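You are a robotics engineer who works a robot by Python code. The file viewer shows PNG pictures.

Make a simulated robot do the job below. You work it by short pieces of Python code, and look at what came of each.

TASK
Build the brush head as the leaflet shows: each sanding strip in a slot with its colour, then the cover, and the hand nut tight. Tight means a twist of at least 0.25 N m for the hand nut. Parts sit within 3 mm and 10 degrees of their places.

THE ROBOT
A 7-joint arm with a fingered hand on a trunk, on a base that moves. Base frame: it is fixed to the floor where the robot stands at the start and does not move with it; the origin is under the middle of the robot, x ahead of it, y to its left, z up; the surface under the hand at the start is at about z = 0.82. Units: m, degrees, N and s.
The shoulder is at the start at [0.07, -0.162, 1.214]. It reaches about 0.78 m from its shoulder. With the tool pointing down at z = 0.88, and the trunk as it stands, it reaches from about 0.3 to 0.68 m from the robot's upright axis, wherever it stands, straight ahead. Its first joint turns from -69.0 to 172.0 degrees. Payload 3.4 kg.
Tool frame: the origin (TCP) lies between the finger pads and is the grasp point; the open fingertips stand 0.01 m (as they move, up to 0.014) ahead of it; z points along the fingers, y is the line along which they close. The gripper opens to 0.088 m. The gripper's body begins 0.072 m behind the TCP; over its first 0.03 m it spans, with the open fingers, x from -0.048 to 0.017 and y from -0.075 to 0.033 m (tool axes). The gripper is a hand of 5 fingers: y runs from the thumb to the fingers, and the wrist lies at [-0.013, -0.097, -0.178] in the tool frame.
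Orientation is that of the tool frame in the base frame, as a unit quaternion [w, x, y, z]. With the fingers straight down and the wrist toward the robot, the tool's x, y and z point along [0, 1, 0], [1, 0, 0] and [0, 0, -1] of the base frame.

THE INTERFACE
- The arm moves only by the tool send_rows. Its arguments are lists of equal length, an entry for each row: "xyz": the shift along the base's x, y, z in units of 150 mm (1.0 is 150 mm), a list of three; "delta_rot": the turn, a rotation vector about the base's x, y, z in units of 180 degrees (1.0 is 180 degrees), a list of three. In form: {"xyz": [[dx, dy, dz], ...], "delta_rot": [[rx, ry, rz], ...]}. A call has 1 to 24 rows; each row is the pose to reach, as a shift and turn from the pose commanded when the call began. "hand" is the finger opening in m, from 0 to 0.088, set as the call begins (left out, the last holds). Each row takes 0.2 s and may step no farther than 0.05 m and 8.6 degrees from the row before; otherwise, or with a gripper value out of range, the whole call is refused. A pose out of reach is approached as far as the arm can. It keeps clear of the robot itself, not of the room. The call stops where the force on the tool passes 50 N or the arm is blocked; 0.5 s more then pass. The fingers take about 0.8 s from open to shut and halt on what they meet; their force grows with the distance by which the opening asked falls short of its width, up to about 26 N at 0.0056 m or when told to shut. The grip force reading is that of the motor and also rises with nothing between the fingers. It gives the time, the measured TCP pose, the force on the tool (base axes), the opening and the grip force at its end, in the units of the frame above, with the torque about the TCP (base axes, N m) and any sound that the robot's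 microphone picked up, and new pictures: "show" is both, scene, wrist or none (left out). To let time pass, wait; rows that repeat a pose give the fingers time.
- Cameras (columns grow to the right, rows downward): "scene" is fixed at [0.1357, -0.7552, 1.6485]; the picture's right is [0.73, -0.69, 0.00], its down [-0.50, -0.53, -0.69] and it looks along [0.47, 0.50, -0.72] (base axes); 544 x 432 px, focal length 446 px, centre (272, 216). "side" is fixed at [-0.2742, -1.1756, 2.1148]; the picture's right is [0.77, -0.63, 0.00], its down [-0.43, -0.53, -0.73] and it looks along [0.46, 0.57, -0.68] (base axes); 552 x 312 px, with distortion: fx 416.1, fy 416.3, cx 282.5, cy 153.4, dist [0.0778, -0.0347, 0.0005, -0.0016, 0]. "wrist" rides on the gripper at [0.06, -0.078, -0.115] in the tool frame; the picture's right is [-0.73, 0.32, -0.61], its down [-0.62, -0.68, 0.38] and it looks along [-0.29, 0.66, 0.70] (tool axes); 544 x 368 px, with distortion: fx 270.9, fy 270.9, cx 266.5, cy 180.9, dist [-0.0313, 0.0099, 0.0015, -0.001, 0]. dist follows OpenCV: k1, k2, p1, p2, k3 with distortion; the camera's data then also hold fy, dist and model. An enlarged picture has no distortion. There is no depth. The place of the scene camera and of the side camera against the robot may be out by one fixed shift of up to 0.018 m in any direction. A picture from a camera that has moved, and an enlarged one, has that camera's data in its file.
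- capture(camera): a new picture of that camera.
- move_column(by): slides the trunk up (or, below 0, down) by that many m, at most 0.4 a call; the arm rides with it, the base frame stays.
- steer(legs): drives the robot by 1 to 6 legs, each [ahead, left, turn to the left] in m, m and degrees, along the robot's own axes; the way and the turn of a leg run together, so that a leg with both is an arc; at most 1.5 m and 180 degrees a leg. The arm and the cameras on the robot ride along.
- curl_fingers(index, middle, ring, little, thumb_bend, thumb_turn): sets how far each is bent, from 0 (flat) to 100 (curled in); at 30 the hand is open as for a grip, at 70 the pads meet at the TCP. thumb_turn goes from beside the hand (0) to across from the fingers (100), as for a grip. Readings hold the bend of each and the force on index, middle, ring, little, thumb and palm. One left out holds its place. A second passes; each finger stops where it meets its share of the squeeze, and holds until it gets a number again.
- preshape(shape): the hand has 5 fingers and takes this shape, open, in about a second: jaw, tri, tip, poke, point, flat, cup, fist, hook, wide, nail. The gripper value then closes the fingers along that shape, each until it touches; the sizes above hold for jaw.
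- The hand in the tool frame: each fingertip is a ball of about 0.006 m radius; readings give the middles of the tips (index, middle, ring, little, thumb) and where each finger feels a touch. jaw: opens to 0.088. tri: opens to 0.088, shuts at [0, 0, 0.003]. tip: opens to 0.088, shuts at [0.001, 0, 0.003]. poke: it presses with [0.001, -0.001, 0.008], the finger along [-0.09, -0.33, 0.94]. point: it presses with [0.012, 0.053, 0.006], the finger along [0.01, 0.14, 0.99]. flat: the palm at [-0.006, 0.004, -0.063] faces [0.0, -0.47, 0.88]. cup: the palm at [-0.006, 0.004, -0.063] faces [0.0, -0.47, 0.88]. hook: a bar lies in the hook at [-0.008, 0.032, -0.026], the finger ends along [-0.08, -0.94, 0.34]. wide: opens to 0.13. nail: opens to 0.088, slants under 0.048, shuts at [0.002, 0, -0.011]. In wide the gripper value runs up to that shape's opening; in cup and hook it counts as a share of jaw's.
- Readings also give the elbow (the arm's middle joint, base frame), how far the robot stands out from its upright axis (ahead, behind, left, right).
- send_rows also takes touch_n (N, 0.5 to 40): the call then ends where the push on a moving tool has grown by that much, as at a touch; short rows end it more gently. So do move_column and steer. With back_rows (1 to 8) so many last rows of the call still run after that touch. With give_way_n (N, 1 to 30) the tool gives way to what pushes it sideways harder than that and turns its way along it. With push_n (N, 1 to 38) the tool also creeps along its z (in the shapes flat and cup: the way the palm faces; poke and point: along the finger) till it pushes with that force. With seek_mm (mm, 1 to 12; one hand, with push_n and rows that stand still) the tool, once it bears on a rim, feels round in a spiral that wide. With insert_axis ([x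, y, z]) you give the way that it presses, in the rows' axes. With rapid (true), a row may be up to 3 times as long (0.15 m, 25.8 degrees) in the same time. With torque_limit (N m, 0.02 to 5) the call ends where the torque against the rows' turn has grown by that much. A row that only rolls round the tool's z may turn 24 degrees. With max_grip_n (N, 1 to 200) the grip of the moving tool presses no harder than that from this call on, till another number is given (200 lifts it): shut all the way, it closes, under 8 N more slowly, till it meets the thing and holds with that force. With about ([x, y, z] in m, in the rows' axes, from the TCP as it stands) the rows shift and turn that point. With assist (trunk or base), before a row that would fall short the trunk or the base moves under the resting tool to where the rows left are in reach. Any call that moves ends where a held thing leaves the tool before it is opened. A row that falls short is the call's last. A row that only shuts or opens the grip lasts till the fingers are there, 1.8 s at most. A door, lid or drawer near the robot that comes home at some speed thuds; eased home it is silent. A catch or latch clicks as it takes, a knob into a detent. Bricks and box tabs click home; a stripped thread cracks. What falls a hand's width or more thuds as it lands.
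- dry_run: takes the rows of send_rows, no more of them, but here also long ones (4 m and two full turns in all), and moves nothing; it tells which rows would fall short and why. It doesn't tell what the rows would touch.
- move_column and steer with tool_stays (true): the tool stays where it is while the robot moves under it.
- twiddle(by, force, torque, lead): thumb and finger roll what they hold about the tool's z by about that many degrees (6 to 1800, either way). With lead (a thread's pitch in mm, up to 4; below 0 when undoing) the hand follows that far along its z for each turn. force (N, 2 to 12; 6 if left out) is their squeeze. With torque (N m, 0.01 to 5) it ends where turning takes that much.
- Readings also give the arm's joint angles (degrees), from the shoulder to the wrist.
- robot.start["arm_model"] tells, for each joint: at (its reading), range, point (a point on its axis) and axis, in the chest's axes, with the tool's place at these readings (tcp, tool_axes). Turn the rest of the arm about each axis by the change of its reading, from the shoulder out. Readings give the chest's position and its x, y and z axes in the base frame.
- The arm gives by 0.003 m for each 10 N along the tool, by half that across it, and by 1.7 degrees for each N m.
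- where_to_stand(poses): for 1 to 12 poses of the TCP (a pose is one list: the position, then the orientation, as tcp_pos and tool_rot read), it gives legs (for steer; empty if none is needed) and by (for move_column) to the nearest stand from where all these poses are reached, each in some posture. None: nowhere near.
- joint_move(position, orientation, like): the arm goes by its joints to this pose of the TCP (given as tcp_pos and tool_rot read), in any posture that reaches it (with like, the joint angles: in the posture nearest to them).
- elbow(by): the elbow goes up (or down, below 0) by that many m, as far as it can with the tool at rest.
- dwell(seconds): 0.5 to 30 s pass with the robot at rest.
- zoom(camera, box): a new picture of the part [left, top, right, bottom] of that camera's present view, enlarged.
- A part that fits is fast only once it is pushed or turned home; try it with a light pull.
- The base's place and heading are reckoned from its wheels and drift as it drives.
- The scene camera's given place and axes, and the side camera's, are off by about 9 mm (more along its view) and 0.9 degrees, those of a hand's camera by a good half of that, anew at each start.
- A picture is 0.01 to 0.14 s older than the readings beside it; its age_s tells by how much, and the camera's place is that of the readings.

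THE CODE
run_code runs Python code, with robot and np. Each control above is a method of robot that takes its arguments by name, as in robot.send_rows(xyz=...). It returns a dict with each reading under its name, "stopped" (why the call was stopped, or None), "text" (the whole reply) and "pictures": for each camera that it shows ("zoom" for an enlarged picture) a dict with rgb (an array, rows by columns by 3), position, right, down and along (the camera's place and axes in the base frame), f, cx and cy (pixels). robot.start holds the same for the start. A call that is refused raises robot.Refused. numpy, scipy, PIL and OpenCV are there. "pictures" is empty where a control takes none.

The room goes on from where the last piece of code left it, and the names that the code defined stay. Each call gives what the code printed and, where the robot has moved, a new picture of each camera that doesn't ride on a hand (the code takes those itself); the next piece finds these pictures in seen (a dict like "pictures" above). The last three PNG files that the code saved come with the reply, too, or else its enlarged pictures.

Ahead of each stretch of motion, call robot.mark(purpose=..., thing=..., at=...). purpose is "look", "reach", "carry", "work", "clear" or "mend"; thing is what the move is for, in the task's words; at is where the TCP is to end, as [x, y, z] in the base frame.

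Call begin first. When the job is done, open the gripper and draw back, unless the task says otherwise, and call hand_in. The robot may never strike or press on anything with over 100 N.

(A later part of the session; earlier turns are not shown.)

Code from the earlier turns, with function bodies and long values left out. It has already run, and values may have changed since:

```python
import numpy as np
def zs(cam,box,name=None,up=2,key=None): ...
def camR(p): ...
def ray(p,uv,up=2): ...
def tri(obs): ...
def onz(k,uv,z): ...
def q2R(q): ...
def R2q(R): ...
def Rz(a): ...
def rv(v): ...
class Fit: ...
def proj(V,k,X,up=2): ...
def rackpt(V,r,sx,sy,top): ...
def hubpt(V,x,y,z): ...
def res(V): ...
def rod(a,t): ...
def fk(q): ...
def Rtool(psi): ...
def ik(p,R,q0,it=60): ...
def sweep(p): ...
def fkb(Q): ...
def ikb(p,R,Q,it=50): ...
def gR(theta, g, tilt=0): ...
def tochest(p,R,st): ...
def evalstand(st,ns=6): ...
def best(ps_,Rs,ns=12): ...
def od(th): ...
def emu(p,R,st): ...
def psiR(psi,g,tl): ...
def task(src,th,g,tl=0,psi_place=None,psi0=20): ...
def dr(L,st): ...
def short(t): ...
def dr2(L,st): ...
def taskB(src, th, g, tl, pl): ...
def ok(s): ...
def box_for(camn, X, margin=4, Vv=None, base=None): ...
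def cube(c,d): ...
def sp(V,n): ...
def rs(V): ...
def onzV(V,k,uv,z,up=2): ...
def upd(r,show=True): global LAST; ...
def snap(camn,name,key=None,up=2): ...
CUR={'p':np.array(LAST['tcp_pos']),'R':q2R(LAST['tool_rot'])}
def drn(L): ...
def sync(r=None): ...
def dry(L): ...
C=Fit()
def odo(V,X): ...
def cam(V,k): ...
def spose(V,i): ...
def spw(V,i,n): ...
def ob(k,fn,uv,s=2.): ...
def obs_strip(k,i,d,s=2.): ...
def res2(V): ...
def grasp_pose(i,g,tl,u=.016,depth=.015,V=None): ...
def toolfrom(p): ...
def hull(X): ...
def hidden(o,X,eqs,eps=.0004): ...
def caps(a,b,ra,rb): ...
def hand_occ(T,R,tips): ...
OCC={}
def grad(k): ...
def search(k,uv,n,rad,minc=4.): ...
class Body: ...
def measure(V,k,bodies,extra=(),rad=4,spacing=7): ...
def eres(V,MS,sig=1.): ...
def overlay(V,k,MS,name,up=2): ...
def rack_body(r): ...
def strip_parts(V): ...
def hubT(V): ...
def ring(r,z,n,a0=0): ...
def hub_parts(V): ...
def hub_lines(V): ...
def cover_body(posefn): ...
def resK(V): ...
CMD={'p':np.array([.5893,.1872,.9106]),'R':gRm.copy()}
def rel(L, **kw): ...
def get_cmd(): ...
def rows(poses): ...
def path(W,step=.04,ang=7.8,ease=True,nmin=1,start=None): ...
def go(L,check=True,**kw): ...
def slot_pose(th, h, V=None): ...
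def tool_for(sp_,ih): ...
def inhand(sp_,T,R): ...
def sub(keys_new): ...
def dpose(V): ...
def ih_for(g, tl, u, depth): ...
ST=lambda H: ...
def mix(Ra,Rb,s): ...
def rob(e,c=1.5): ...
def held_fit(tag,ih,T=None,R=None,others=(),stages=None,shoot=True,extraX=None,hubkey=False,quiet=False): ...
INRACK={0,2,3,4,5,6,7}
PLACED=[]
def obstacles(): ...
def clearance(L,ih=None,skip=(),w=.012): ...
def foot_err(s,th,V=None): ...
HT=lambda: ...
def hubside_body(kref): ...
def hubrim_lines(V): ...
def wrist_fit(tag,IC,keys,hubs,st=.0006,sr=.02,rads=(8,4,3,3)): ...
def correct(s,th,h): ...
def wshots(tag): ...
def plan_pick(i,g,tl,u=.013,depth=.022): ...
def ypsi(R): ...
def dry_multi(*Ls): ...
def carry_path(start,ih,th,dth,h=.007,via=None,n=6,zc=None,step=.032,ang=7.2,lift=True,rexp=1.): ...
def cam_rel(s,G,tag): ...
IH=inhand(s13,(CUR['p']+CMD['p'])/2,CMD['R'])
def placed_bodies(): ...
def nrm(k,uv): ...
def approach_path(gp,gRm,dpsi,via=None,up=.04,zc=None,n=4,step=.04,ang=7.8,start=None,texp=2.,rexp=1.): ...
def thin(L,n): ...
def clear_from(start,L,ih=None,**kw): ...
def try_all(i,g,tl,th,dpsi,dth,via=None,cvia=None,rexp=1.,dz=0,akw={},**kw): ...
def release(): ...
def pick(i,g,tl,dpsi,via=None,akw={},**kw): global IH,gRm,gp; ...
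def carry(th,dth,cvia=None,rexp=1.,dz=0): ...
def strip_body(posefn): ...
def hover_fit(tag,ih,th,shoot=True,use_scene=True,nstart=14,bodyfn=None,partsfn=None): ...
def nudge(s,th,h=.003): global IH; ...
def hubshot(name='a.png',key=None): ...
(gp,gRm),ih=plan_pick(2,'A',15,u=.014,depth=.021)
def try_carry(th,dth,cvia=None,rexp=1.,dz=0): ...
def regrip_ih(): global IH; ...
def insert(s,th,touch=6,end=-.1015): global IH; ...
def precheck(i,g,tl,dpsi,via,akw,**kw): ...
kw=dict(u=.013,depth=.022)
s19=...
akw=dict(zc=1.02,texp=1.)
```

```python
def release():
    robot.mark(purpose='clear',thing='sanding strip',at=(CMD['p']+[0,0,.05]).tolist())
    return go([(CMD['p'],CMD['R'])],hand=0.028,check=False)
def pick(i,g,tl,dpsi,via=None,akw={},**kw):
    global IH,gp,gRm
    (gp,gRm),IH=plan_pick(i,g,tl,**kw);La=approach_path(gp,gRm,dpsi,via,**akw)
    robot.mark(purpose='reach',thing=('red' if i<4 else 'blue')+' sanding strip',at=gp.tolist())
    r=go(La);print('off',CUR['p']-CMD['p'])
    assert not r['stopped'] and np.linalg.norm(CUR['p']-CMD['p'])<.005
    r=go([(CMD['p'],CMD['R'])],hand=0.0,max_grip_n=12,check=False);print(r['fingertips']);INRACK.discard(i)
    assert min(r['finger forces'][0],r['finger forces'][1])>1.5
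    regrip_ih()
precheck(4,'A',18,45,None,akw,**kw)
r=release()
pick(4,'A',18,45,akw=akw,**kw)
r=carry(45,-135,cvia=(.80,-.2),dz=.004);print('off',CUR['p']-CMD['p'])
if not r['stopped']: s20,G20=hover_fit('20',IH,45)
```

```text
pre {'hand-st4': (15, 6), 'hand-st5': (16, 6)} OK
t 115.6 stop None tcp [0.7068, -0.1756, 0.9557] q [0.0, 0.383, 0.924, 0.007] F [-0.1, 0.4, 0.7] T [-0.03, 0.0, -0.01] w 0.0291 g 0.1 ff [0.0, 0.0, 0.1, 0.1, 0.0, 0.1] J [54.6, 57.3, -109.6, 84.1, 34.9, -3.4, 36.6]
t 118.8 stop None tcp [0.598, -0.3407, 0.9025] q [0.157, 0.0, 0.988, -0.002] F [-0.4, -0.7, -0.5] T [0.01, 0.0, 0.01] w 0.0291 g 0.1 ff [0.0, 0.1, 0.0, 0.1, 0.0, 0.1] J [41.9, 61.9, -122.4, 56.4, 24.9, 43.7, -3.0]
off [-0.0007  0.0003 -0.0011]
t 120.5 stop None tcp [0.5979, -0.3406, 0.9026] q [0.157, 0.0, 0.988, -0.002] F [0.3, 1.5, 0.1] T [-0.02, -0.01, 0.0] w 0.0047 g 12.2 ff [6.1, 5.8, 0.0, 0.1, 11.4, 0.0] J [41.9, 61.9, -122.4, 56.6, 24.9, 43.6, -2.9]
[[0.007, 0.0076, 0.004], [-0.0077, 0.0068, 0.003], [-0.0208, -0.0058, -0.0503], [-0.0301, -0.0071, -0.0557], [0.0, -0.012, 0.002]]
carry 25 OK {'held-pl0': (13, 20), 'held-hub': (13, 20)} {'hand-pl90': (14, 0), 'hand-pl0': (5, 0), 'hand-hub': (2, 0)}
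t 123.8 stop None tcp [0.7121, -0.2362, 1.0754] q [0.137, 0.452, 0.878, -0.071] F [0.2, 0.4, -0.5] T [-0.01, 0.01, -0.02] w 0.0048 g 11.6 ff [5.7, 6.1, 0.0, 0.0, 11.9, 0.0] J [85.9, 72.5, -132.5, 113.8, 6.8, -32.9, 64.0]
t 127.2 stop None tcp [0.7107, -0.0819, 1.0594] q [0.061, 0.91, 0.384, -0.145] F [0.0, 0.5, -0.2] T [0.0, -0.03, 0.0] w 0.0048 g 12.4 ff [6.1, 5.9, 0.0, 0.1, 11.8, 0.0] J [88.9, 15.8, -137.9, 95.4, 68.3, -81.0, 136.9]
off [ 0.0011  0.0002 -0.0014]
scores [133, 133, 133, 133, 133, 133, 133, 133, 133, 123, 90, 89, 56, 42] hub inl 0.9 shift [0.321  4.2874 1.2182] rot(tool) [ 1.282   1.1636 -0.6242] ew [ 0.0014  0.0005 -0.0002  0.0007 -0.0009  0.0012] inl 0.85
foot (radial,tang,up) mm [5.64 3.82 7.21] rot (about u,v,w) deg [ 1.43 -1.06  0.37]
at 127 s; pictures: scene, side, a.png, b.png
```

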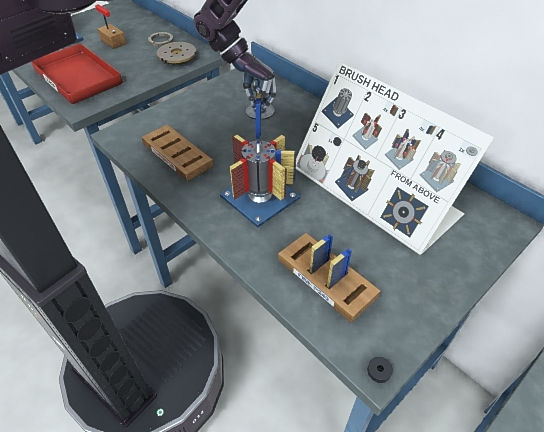

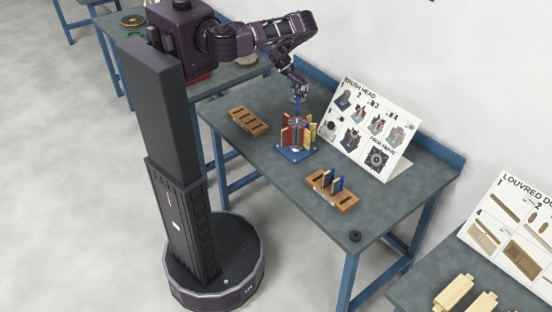

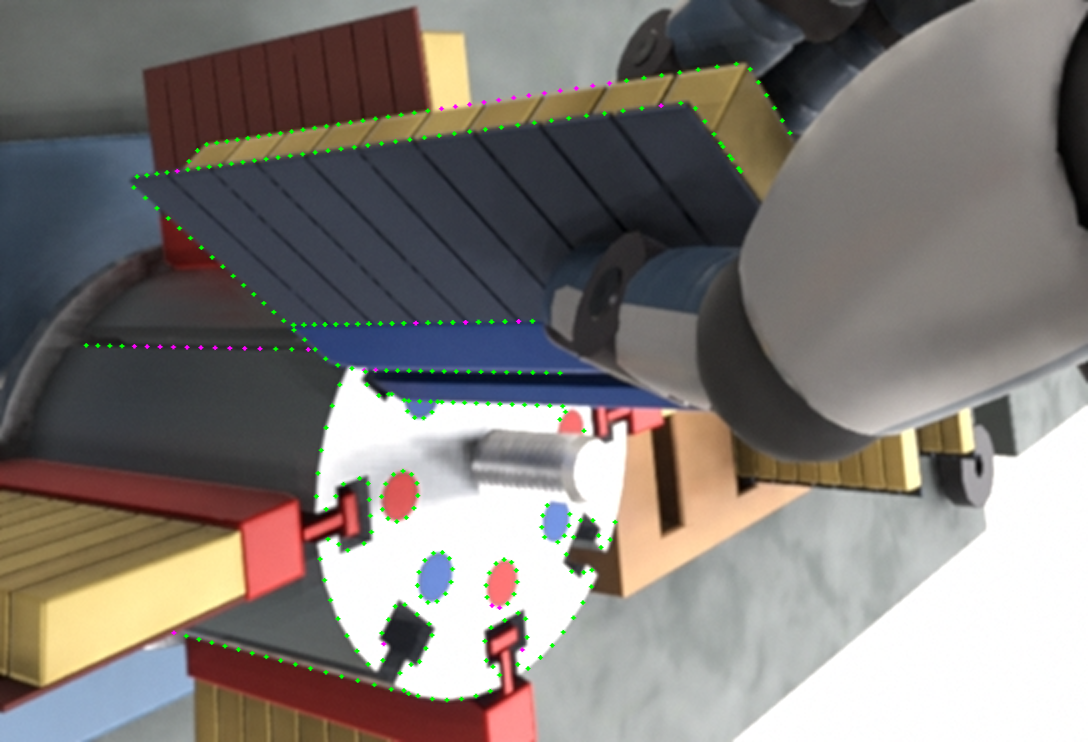

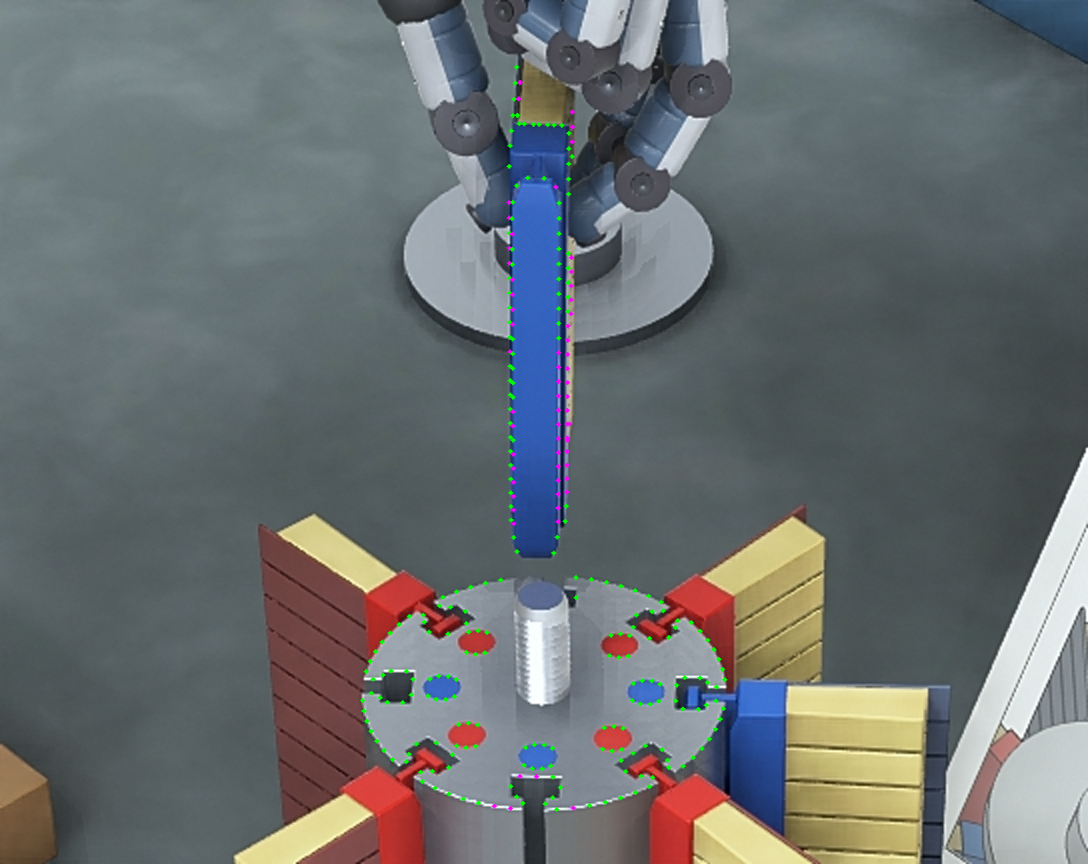

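```python
r=insert(s20,45)
hubshot();p=snap('wrist','b.png')
```

```text
foot (radial,tang,up) mm [5.64 3.82 7.21] rot (about u,v,w) deg [ 1.43 -1.06  0.37]
t 132.3 stop None tcp [0.7089, -0.0854, 0.9516] q [0.075, 0.911, 0.376, -0.149] F [0.1, -0.4, -0.9] T [-0.04, -0.01, -0.02] w 0.0049 g 12.3 ff [5.4, 6.7, 0.0, 0.0, 12.0, 0.0] J [71.1, 9.6, -138.9, 72.5, 62.7, -75.4, 133.8]
depth by command -101.5
at 132 s; pictures: scene, side, a.png, b.png
```

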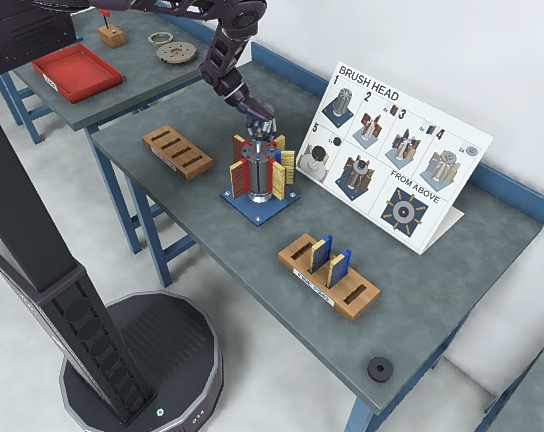

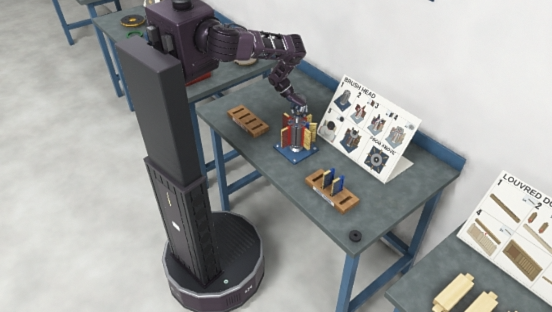

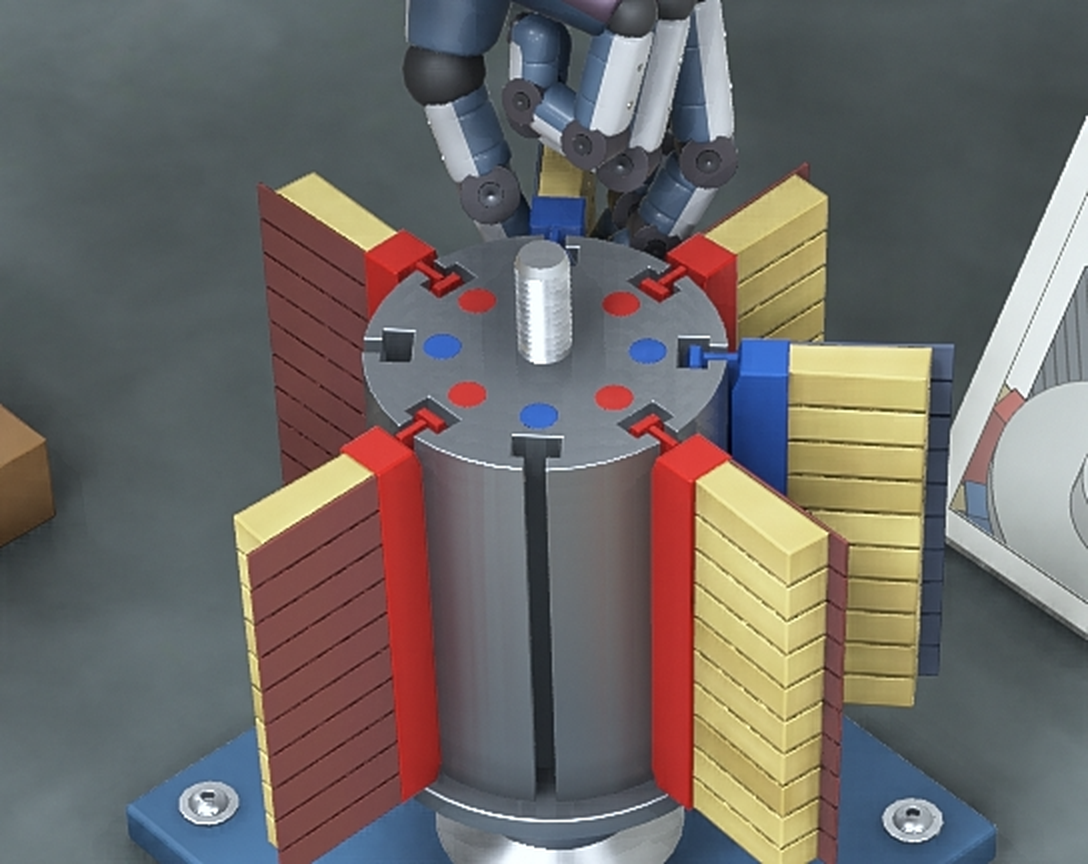

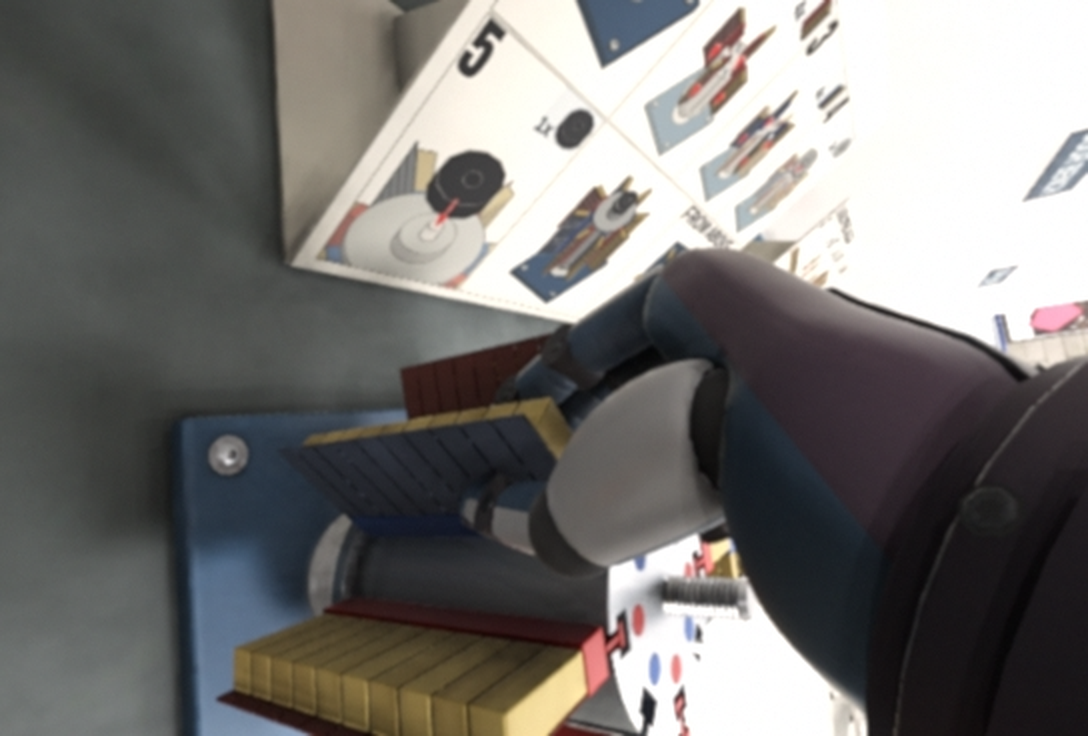

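```python
def seat_check(ths,key='s_seat',name='a.png'):
    zs('scene',box_for('scene',cube(hubT(C.v)[0]-[0,0,.015],[.065,.065,.03]),2,C.v),key=key)
    OCC[key]=hand_occ(CUR['p'],CUR['R'],LAST['fingertips'])
    G=sub({f'q{th}':([0,0,0,0],[.0005,.0005,.003,.03]) for th in ths})
    def mk(th):
        def fn(V):
            t,R=slot_pose(th,-V['L'][0]-.0003,V);q=V[f'q{th}'];f=np.array([-.02,0,0]);Q=R@Rz(q[3]);return t+R@(q[:3]+f)-Q@f,Q
        return strip_body(fn)
    Bs=[mk(th) for th in ths]
    for rad in(7,4,3):
        MS=measure(G.v,key,Bs+[Body(hub_parts,[])],rad=rad,spacing=6);G.solve(lambda V:rob(eres(V,MS),max(1,rad/3))/2,keys=list(G.pr),loss='linear',nfev=8)
    overlay(G.v,key,MS,name)
    for th in ths: q=G.v[f'q{th}'];print(th,'radial,tang,up mm',np.round(q[:3]*1000,1),'yaw',round(np.degrees(q[3]),1))
PLACED.append(45);seat_check(PLACED)
for tl in(14,20,26):
    try_all(5,'A',tl,135,135,-45,via=(.78,-.25),akw=akw,cvia=(.54,-.15),**kw)
```

```text
180 radial,tang,up mm [ 0.3 -0.2 -0.8] yaw 0.8
90 radial,tang,up mm [ 0.2  0.3 -0.3] yaw 2.0
270 radial,tang,up mm [-0.  -0.1 -1.4] yaw -0.0
0 radial,tang,up mm [-0.2  0.2 -0.4] yaw 2.6
315 radial,tang,up mm [ 0.9 -0.1 -0.6] yaw -0.7
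45 radial,tang,up mm [ 0.  -0.1  0.6] yaw -1.1
5 A 14 135 (0.78, -0.25) (0.54, -0.15) 1.0 0 23 17 r17,18,19,20,21,22,23:j1:1.0 {}
5 A 20 135 (0.78, -0.25) (0.54, -0.15) 1.0 0 23 17 r6,7,11,12,13,14,15,16,17,19,20,21,22,23:j3,7:3.0 {}
5 A 26 135 (0.78, -0.25) (0.54, -0.15) 1.0 0 23 17 r12,13,14,15,16:j3,7:2.0 {}
at 132 s; pictures: scene, side, a.png
```

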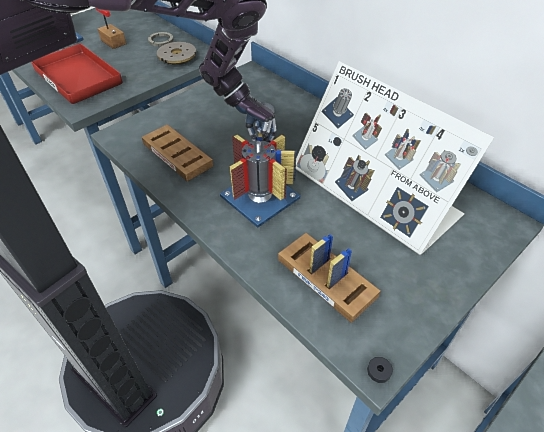

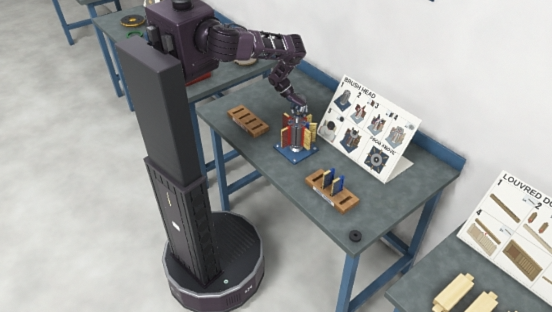

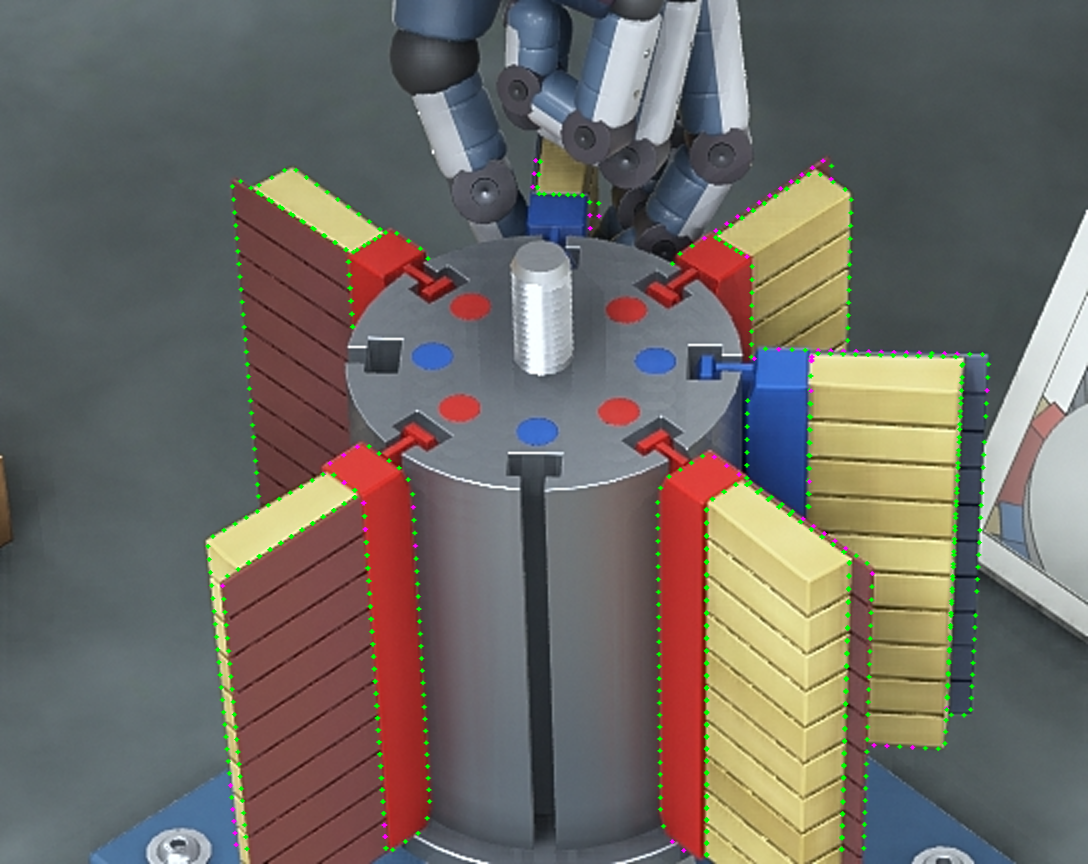

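```python
for via in((.80,-.2),(.72,-.2)):
  for zc in(1.03,1.07):
    for rexp in(.7,1.,1.4):
        print(zc,rexp,end=' ');try_all(5,'A',18,135,135,-45,via=via,akw=dict(zc=zc,texp=1.,rexp=rexp),cvia=(.54,-.15),**kw)
```

```text
1.03 0.7 5 A 18 135 (0.8, -0.2) (0.54, -0.15) 1.0 0 24 17 OK {}
1.03 1.0 5 A 18 135 (0.8, -0.2) (0.54, -0.15) 1.0 0 23 17 OK {}
1.03 1.4 5 A 18 135 (0.8, -0.2) (0.54, -0.15) 1.0 0 24 17 r6,7,8,10,11,12,13,14,15,16,17,20,21,22,23:j3,7:8.0 {}
1.07 0.7 5 A 18 135 (0.8, -0.2) (0.54, -0.15) 1.0 0 24 17 OK {}
1.07 1.0 5 A 18 135 (0.8, -0.2) (0.54, -0.15) 1.0 0 23 17 OK {}
1.07 1.4 5 A 18 135 (0.8, -0.2) (0.54, -0.15) 1.0 0 24 17 OK {}
1.03 0.7 5 A 18 135 (0.72, -0.2) (0.54, -0.15) 1.0 0 23 17 r6:thearmcan'ttakethatposefromthisposture:12.0 {}
1.03 1.0 5 A 18 135 (0.72, -0.2) (0.54, -0.15) 1.0 0 23 17 r6,7,8,10,11,12,13,14,15,16,17,20,21,23:j3,7:4.0 {}
1.03 1.4 5 A 18 135 (0.72, -0.2) (0.54, -0.15) 1.0 0 24 17 r6,7,8,10,11,12,13,14,15,16,17,20,21,22,23:j3,7:6.0 {}
1.07 0.7 5 A 18 135 (0.72, -0.2) (0.54, -0.15) 1.0 0 24 17 OK {}
1.07 1.0 5 A 18 135 (0.72, -0.2) (0.54, -0.15) 1.0 0 23 17 r6:thearmcan'ttakethatposefromthisposture:14.0 {}
1.07 1.4 5 A 18 135 (0.72, -0.2) (0.54, -0.15) 1.0 0 24 17 r6:thearmcan'ttakethatposefromthisposture:17.0 {}
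at 132 s; pictures: scene, side
```

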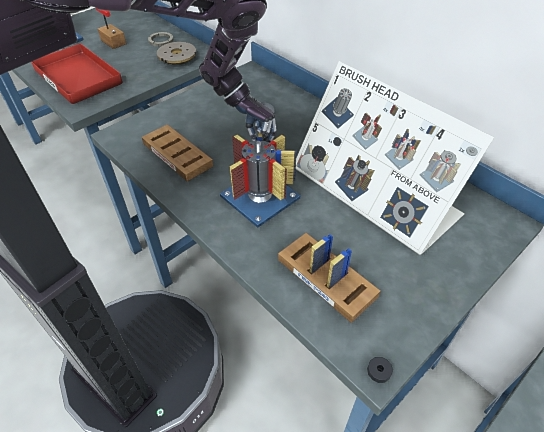

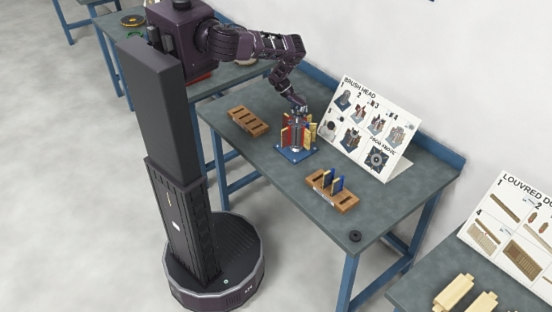

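```python
akw2=dict(zc=1.06,texp=1.,rexp=.85)
precheck(5,'A',18,135,(.80,-.2),akw2,**kw)
def bias_ih():
    # the last grips all left the strip about 2 mm farther out and pitched by 1 degree
    global IH
    piv=IH[1].T@(-IH[0]);Q=IH[1]@rv(np.radians([0,-1.1,0]));IH=(IH[0]+IH[1]@(piv+[.002,0,0])-Q@piv,Q)
r=release()
pick(5,'A',18,135,via=(.80,-.2),akw=akw2,**kw);bias_ih()
r=carry(135,-45,cvia=(.54,-.15),dz=.004);print('off',CUR['p']-CMD['p'])
if not r['stopped']: s21,G21=hover_fit('21',IH,135)
```

```text
pre {'hand-st5': (15, 17), 'hand-st6': (16, 17)} OK
t 133.7 stop None tcp [0.709, -0.0855, 0.9517] q [0.075, 0.911, 0.376, -0.149] F [0.4, -0.4, -0.6] T [-0.04, 0.01, 0.01] w 0.0263 g 0.1 ff [0.0, 0.0, 0.0, 0.0, 0.1, 0.0] J [71.1, 9.6, -138.9, 72.5, 62.7, -75.4, 133.8]
t 139.8 stop None tcp [0.599, -0.392, 0.9025] q [0.156, 0.0, 0.988, 0.0] F [0.3, 0.3, -0.1] T [0.01, 0.0, -0.01] w 0.0262 g 0.0 ff [0.0, 0.0, 0.0, 0.0, 0.1, 0.0] J [21.3, 58.0, -83.3, 33.9, -5.9, 58.2, 11.5]
off [-0.0002  0.0009 -0.0011]
t 141.2 stop None tcp [0.599, -0.3924, 0.9023] q [0.155, 0.001, 0.988, 0.0] F [0.3, -0.1, 0.3] T [0.01, -0.03, 0.01] w 0.0065 g 12.4 ff [6.0, 4.8, 0.0, 0.1, 10.7, 0.1] J [21.3, 58.0, -83.3, 33.9, -5.9, 58.3, 11.5]
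[[0.0067, 0.007, 0.0029], [-0.007, 0.0075, 0.0026], [-0.021, -0.0056, -0.049], [-0.0299, -0.0075, -0.0536], [0.0001, -0.0122, 0.0024]]
carry 17 OK {} {'hand-pl180': (13, 0), 'hand-pl90': (5, 0), 'hand-hub': (2, 0)}
t 146.0 stop None tcp [0.6178, -0.0866, 1.0628] q [0.155, 0.374, 0.912, -0.066] F [0.7, -0.4, 0.2] T [0.02, 0.02, -0.01] w 0.0061 g 11.9 ff [6.1, 6.0, 0.0, 0.0, 12.0, 0.1] J [2.3, 50.6, -44.7, 132.5, 4.5, -64.9, 20.8]
off [ 0.0002 -0.0023  0.0021]
scores [135, 135, 135, 135, 132, 131, 131, 131, 131, 120, 79, 78, 68, 61] hub inl 0.93 shift [ 1.3131 -0.2079 -0.5727] rot(tool) [ 1.9698 -1.0324 -1.0268] ew [ 0.0018  0.0004  0.0001  0.0015 -0.001   0.0003] inl 0.89
foot (radial,tang,up) mm [-4.55  3.95 10.35] rot (about u,v,w) deg [2.46 1.32 0.1 ]
at 146 s; pictures: scene, side, a.png, b.png
```

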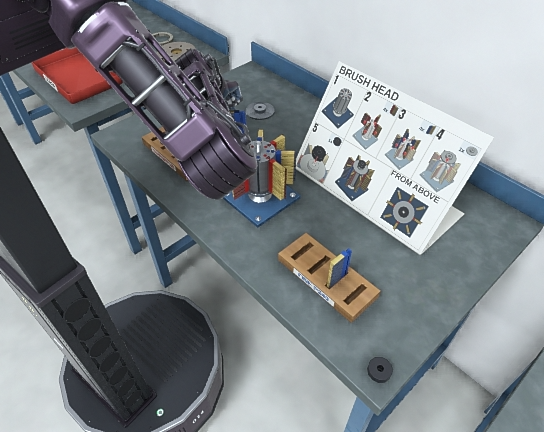

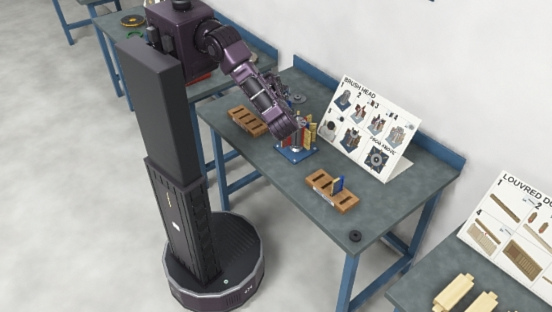

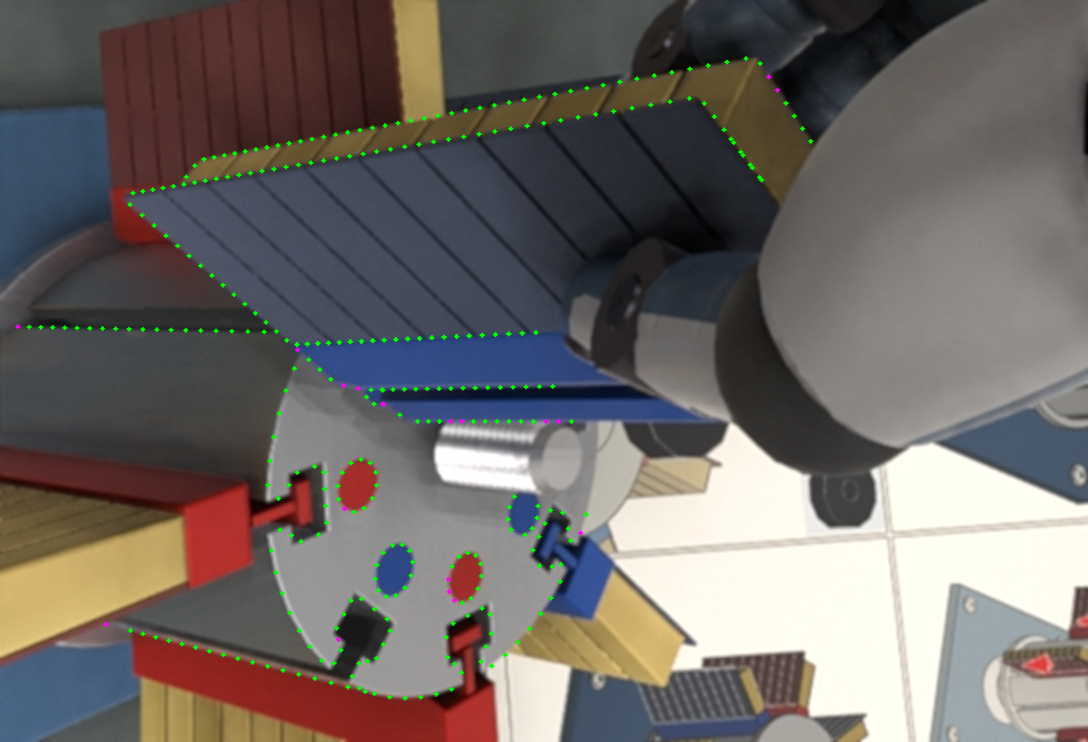

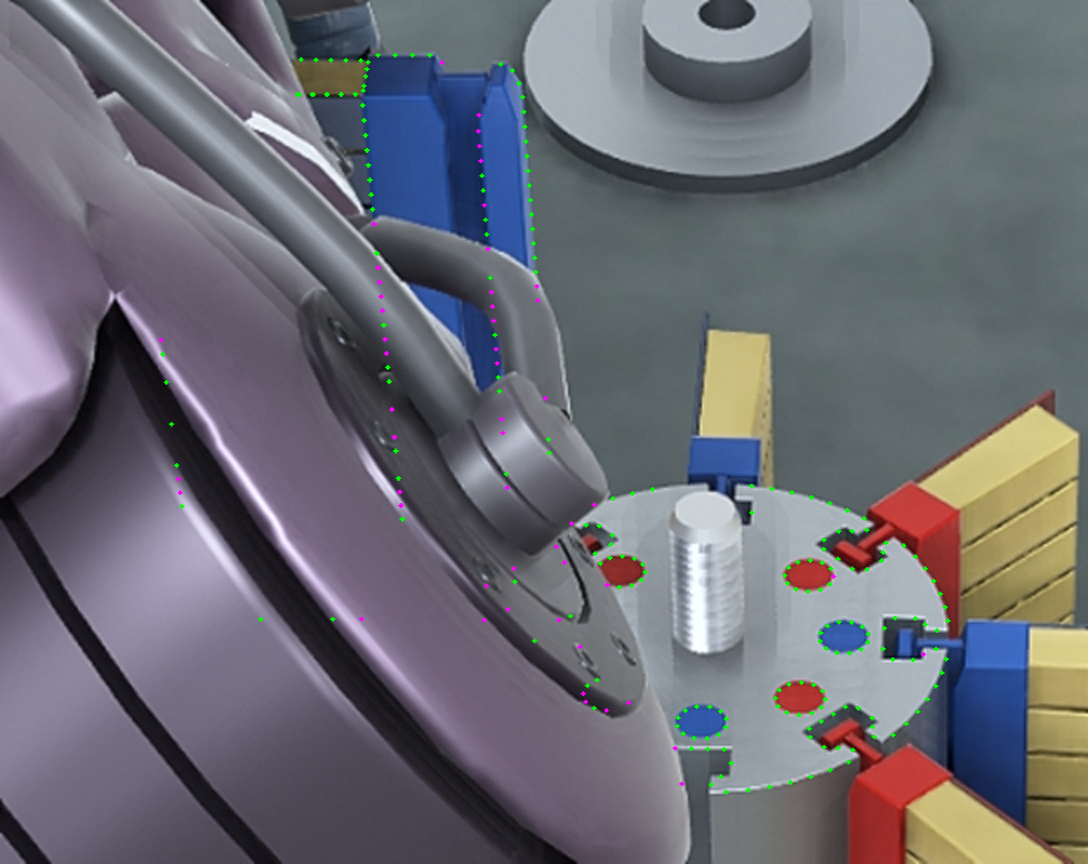

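```python
print(LAST['elbow'])
r=insert(s21,135)
hubshot();p=snap('wrist','b.png');print(LAST['elbow'])
```

```text
[0.3954, -0.3513, 1.2445]
foot (radial,tang,up) mm [-4.55  3.95 10.35] rot (about u,v,w) deg [2.46 1.32 0.1 ]
t 151.6 stop stopped in row 12: the force on the tool changed by as much as was asked; the commanded pose now lies on the row's line, as far along as the tool got tcp [0.6169, -0.0815, 0.9528] q [0.151, 0.379, 0.912, -0.037] F [1.4, -2.7, 0.7] T [-0.03, 0.02, -0.06] w 0.0047 g 12.1 ff [6.6, 5.1, 0.1, 0.0, 12.5, 0.0] J [-3.9, 42.1, -45.7, 109.6, -6.9, -42.3, 23.4]

cmd [ 0.6164 -0.0812  0.9536]
depth by command -97.7
[0.3643, -0.3216, 1.2109]
at 152 s; pictures: scene, side, a.png, b.png
```

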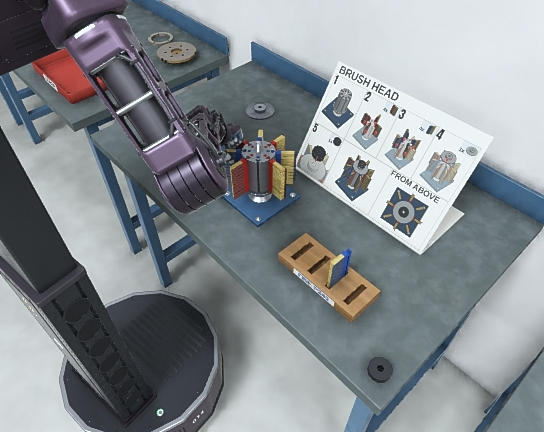

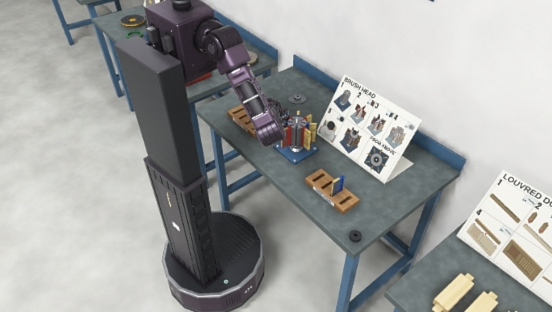

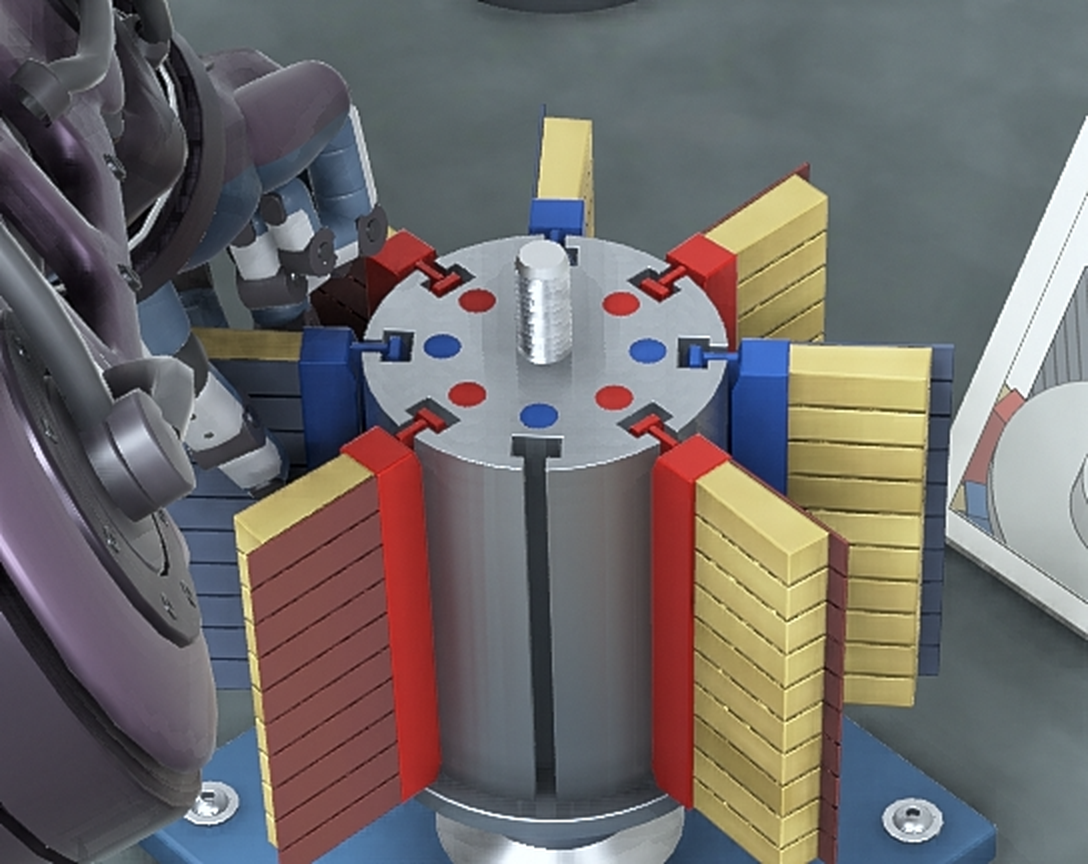

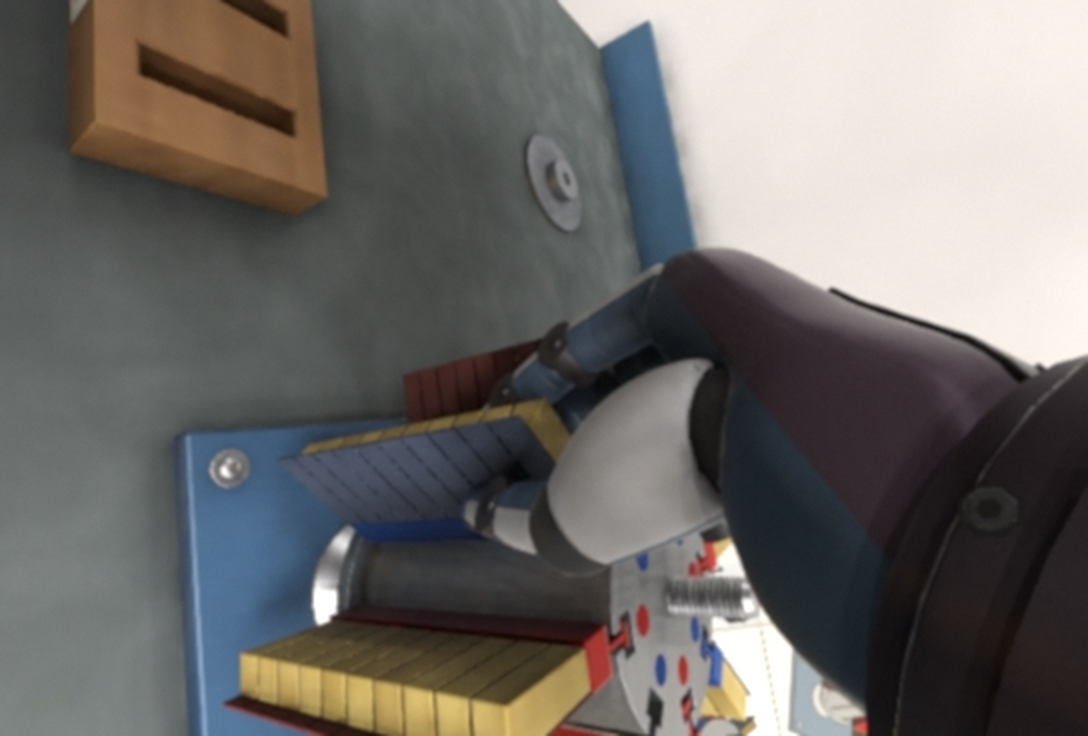

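```python
PLACED.append(135);dH=.06;up=np.array([0,0,dH])
for tl in(8,15,22):
    (gp,gRm),ih=plan_pick(6,'A',tl,**kw);La=approach_path(gp+up,gRm,45,(.54,-.2),zc=1.05,texp=1.)[:-3]
    Ld=[(gp+up+[0,0,z],gRm) for z in(.02,0)]
    zc=tool_for(slot_pose(225,.027),ih)[0][2]
    Lc,(hp,hR)=carry_path((gp,gRm),ih,225,45,zc=zc);ep,eR=tool_for(slot_pose(225,-.1),ih)
    print(tl,len(La),dry(thin(La,8)+Ld+[(p+up,R) for p,R in thin(Lc[2:],10)+[(hp-[0,0,.05],hR),(ep,eR),(ep+[0,0,.06],eR)]]),clear_from(La[2],La[3:],w=.03))
```

```text
8 13 r21,22,23:j1,5:0.0 {}
15 13 OK {}
22 13 OK {}
at 152 s; pictures: scene, side
```

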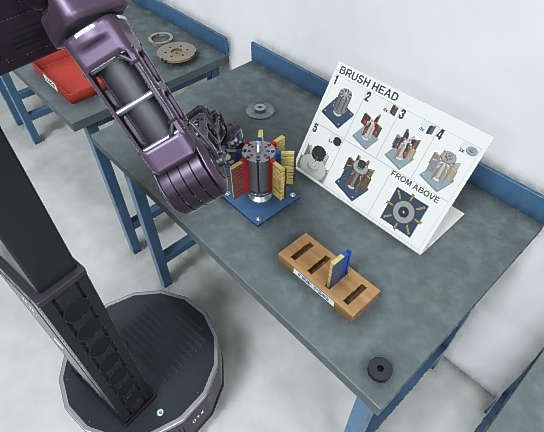

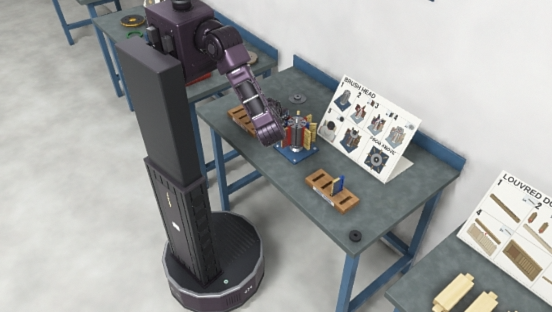

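```python
r=release()
(gp,gRm),IH=plan_pick(6,'A',20,**kw);La=approach_path(gp+up,gRm,45,(.54,-.2),zc=1.05,texp=1.)[:-3]
robot.mark(purpose='reach',thing='blue sanding strip',at=gp.tolist())
r=go(La)
r=upd(robot.move_column(by=-dH));sync();CMD['p']=get_cmd();print(CMD['p'],CUR['p'])
r=go([(gp+[0,0,z],gRm) for z in(.026,.009,0)]);print('off',CUR['p']-CMD['p']);assert not r['stopped']
r=go([(CMD['p'],CMD['R'])],hand=0.0,max_grip_n=12,check=False);print(r['fingertips']);INRACK.discard(6)
assert min(r['finger forces'][0],r['finger forces'][1])>1.5
regrip_ih()
r=carry(225,45,dz=.004);print('off',CUR['p']-CMD['p'])
if not r['stopped']: s22,G22=hover_fit('22',IH,225)
```

```text
t 153.2 stop None tcp [0.6171, -0.0799, 0.952] q [0.151, 0.378, 0.913, -0.038] F [-0.9, -0.3, 0.3] T [0.0, 0.0, -0.02] w 0.0271 g 0.0 ff [0.0, 0.0, 0.1, 0.1, 0.0, 0.1] J [-4.0, 42.1, -45.8, 109.8, -7.0, -42.5, 23.4]
t 157.2 stop None tcp [0.5976, -0.4471, 1.0088] q [0.177, -0.001, 0.984, 0.0] F [-0.7, 0.6, -0.1] T [0.0, -0.01, 0.02] w 0.0271 g 0.0 ff [0.1, 0.1, 0.0, 0.0, 0.0, 0.1] J [-16.6, 60.9, 5.3, 54.5, 116.6, -73.6, -142.7]
t 158.6 stop None tcp [0.5984, -0.4473, 0.9507] q [0.176, -0.001, 0.984, -0.001] F [0.2, -0.1, 0.4] T [0.02, -0.02, 0.02] w 0.0271 g 0.1 ff [0.0, 0.1, 0.1, 0.0, 0.0, 0.0] J [-16.1, 61.3, 3.7, 54.0, 117.6, -73.0, -143.2]
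[ 0.5983 -0.4463  0.9524] [ 0.5984 -0.4473  0.9507]
t 159.8 stop None tcp [0.5991, -0.4456, 0.9005] q [0.176, -0.001, 0.984, -0.001] F [-0.4, 0.5, -0.5] T [-0.02, 0.0, -0.03] w 0.0271 g 0.1 ff [0.0, 0.0, 0.0, 0.1, 0.0, 0.1] J [0.0, 54.3, -3.8, 34.8, 111.1, -76.8, -153.5]
off [-0.0006 -0.0007 -0.0031]
t 161.9 stop None tcp [0.5983, -0.4435, 0.9035] q [0.175, -0.001, 0.985, -0.001] F [0.7, 0.6, 0.0] T [0.02, 0.0, 0.01] w 0.0052 g 12.2 ff [7.7, 4.2, 0.1, 0.1, 11.6, 0.0] J [-2.2, 54.8, -2.9, 37.6, 111.7, -76.1, -152.0]
[[0.0068, 0.008, 0.0037], [-0.0067, 0.0091, 0.0028], [-0.0207, -0.0065, -0.0525], [-0.0291, -0.006, -0.0568], [-0.0007, -0.0116, 0.0019]]
carry 16 OK {} {'hand-pl180': (6, 0), 'hand-pl270': (15, 0), 'hand-hub': (3, 0)}
t 165.5 stop None tcp [0.6167, -0.1748, 1.0619] q [0.159, -0.384, 0.907, 0.063] F [0.0, -1.0, -0.7] T [0.0, 0.01, 0.0] w 0.0042 g 11.9 ff [7.7, 4.2, 0.1, 0.1, 11.7, 0.1] J [-67.2, 113.9, 23.5, 108.9, 144.8, -41.5, -141.4]
off [0.0006 0.0014 0.0006]
scores [181, 176, 176, 175, 175, 175, 105, 54, 52, 48, 36, 31, 31, 28] hub inl 0.97 shift [ 1.0029 -2.483   3.7585] rot(tool) [ 0.8066 -0.4829 -3.8106] ew [ 0.0012 -0.0004  0.     -0.0011 -0.0007 -0.0011] inl 0.94
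foot (radial,tang,up) mm [-0.69  3.13 12.55] rot (about u,v,w) deg [2.5  0.17 3.54]
at 166 s; pictures: scene, side, a.png, b.png
```

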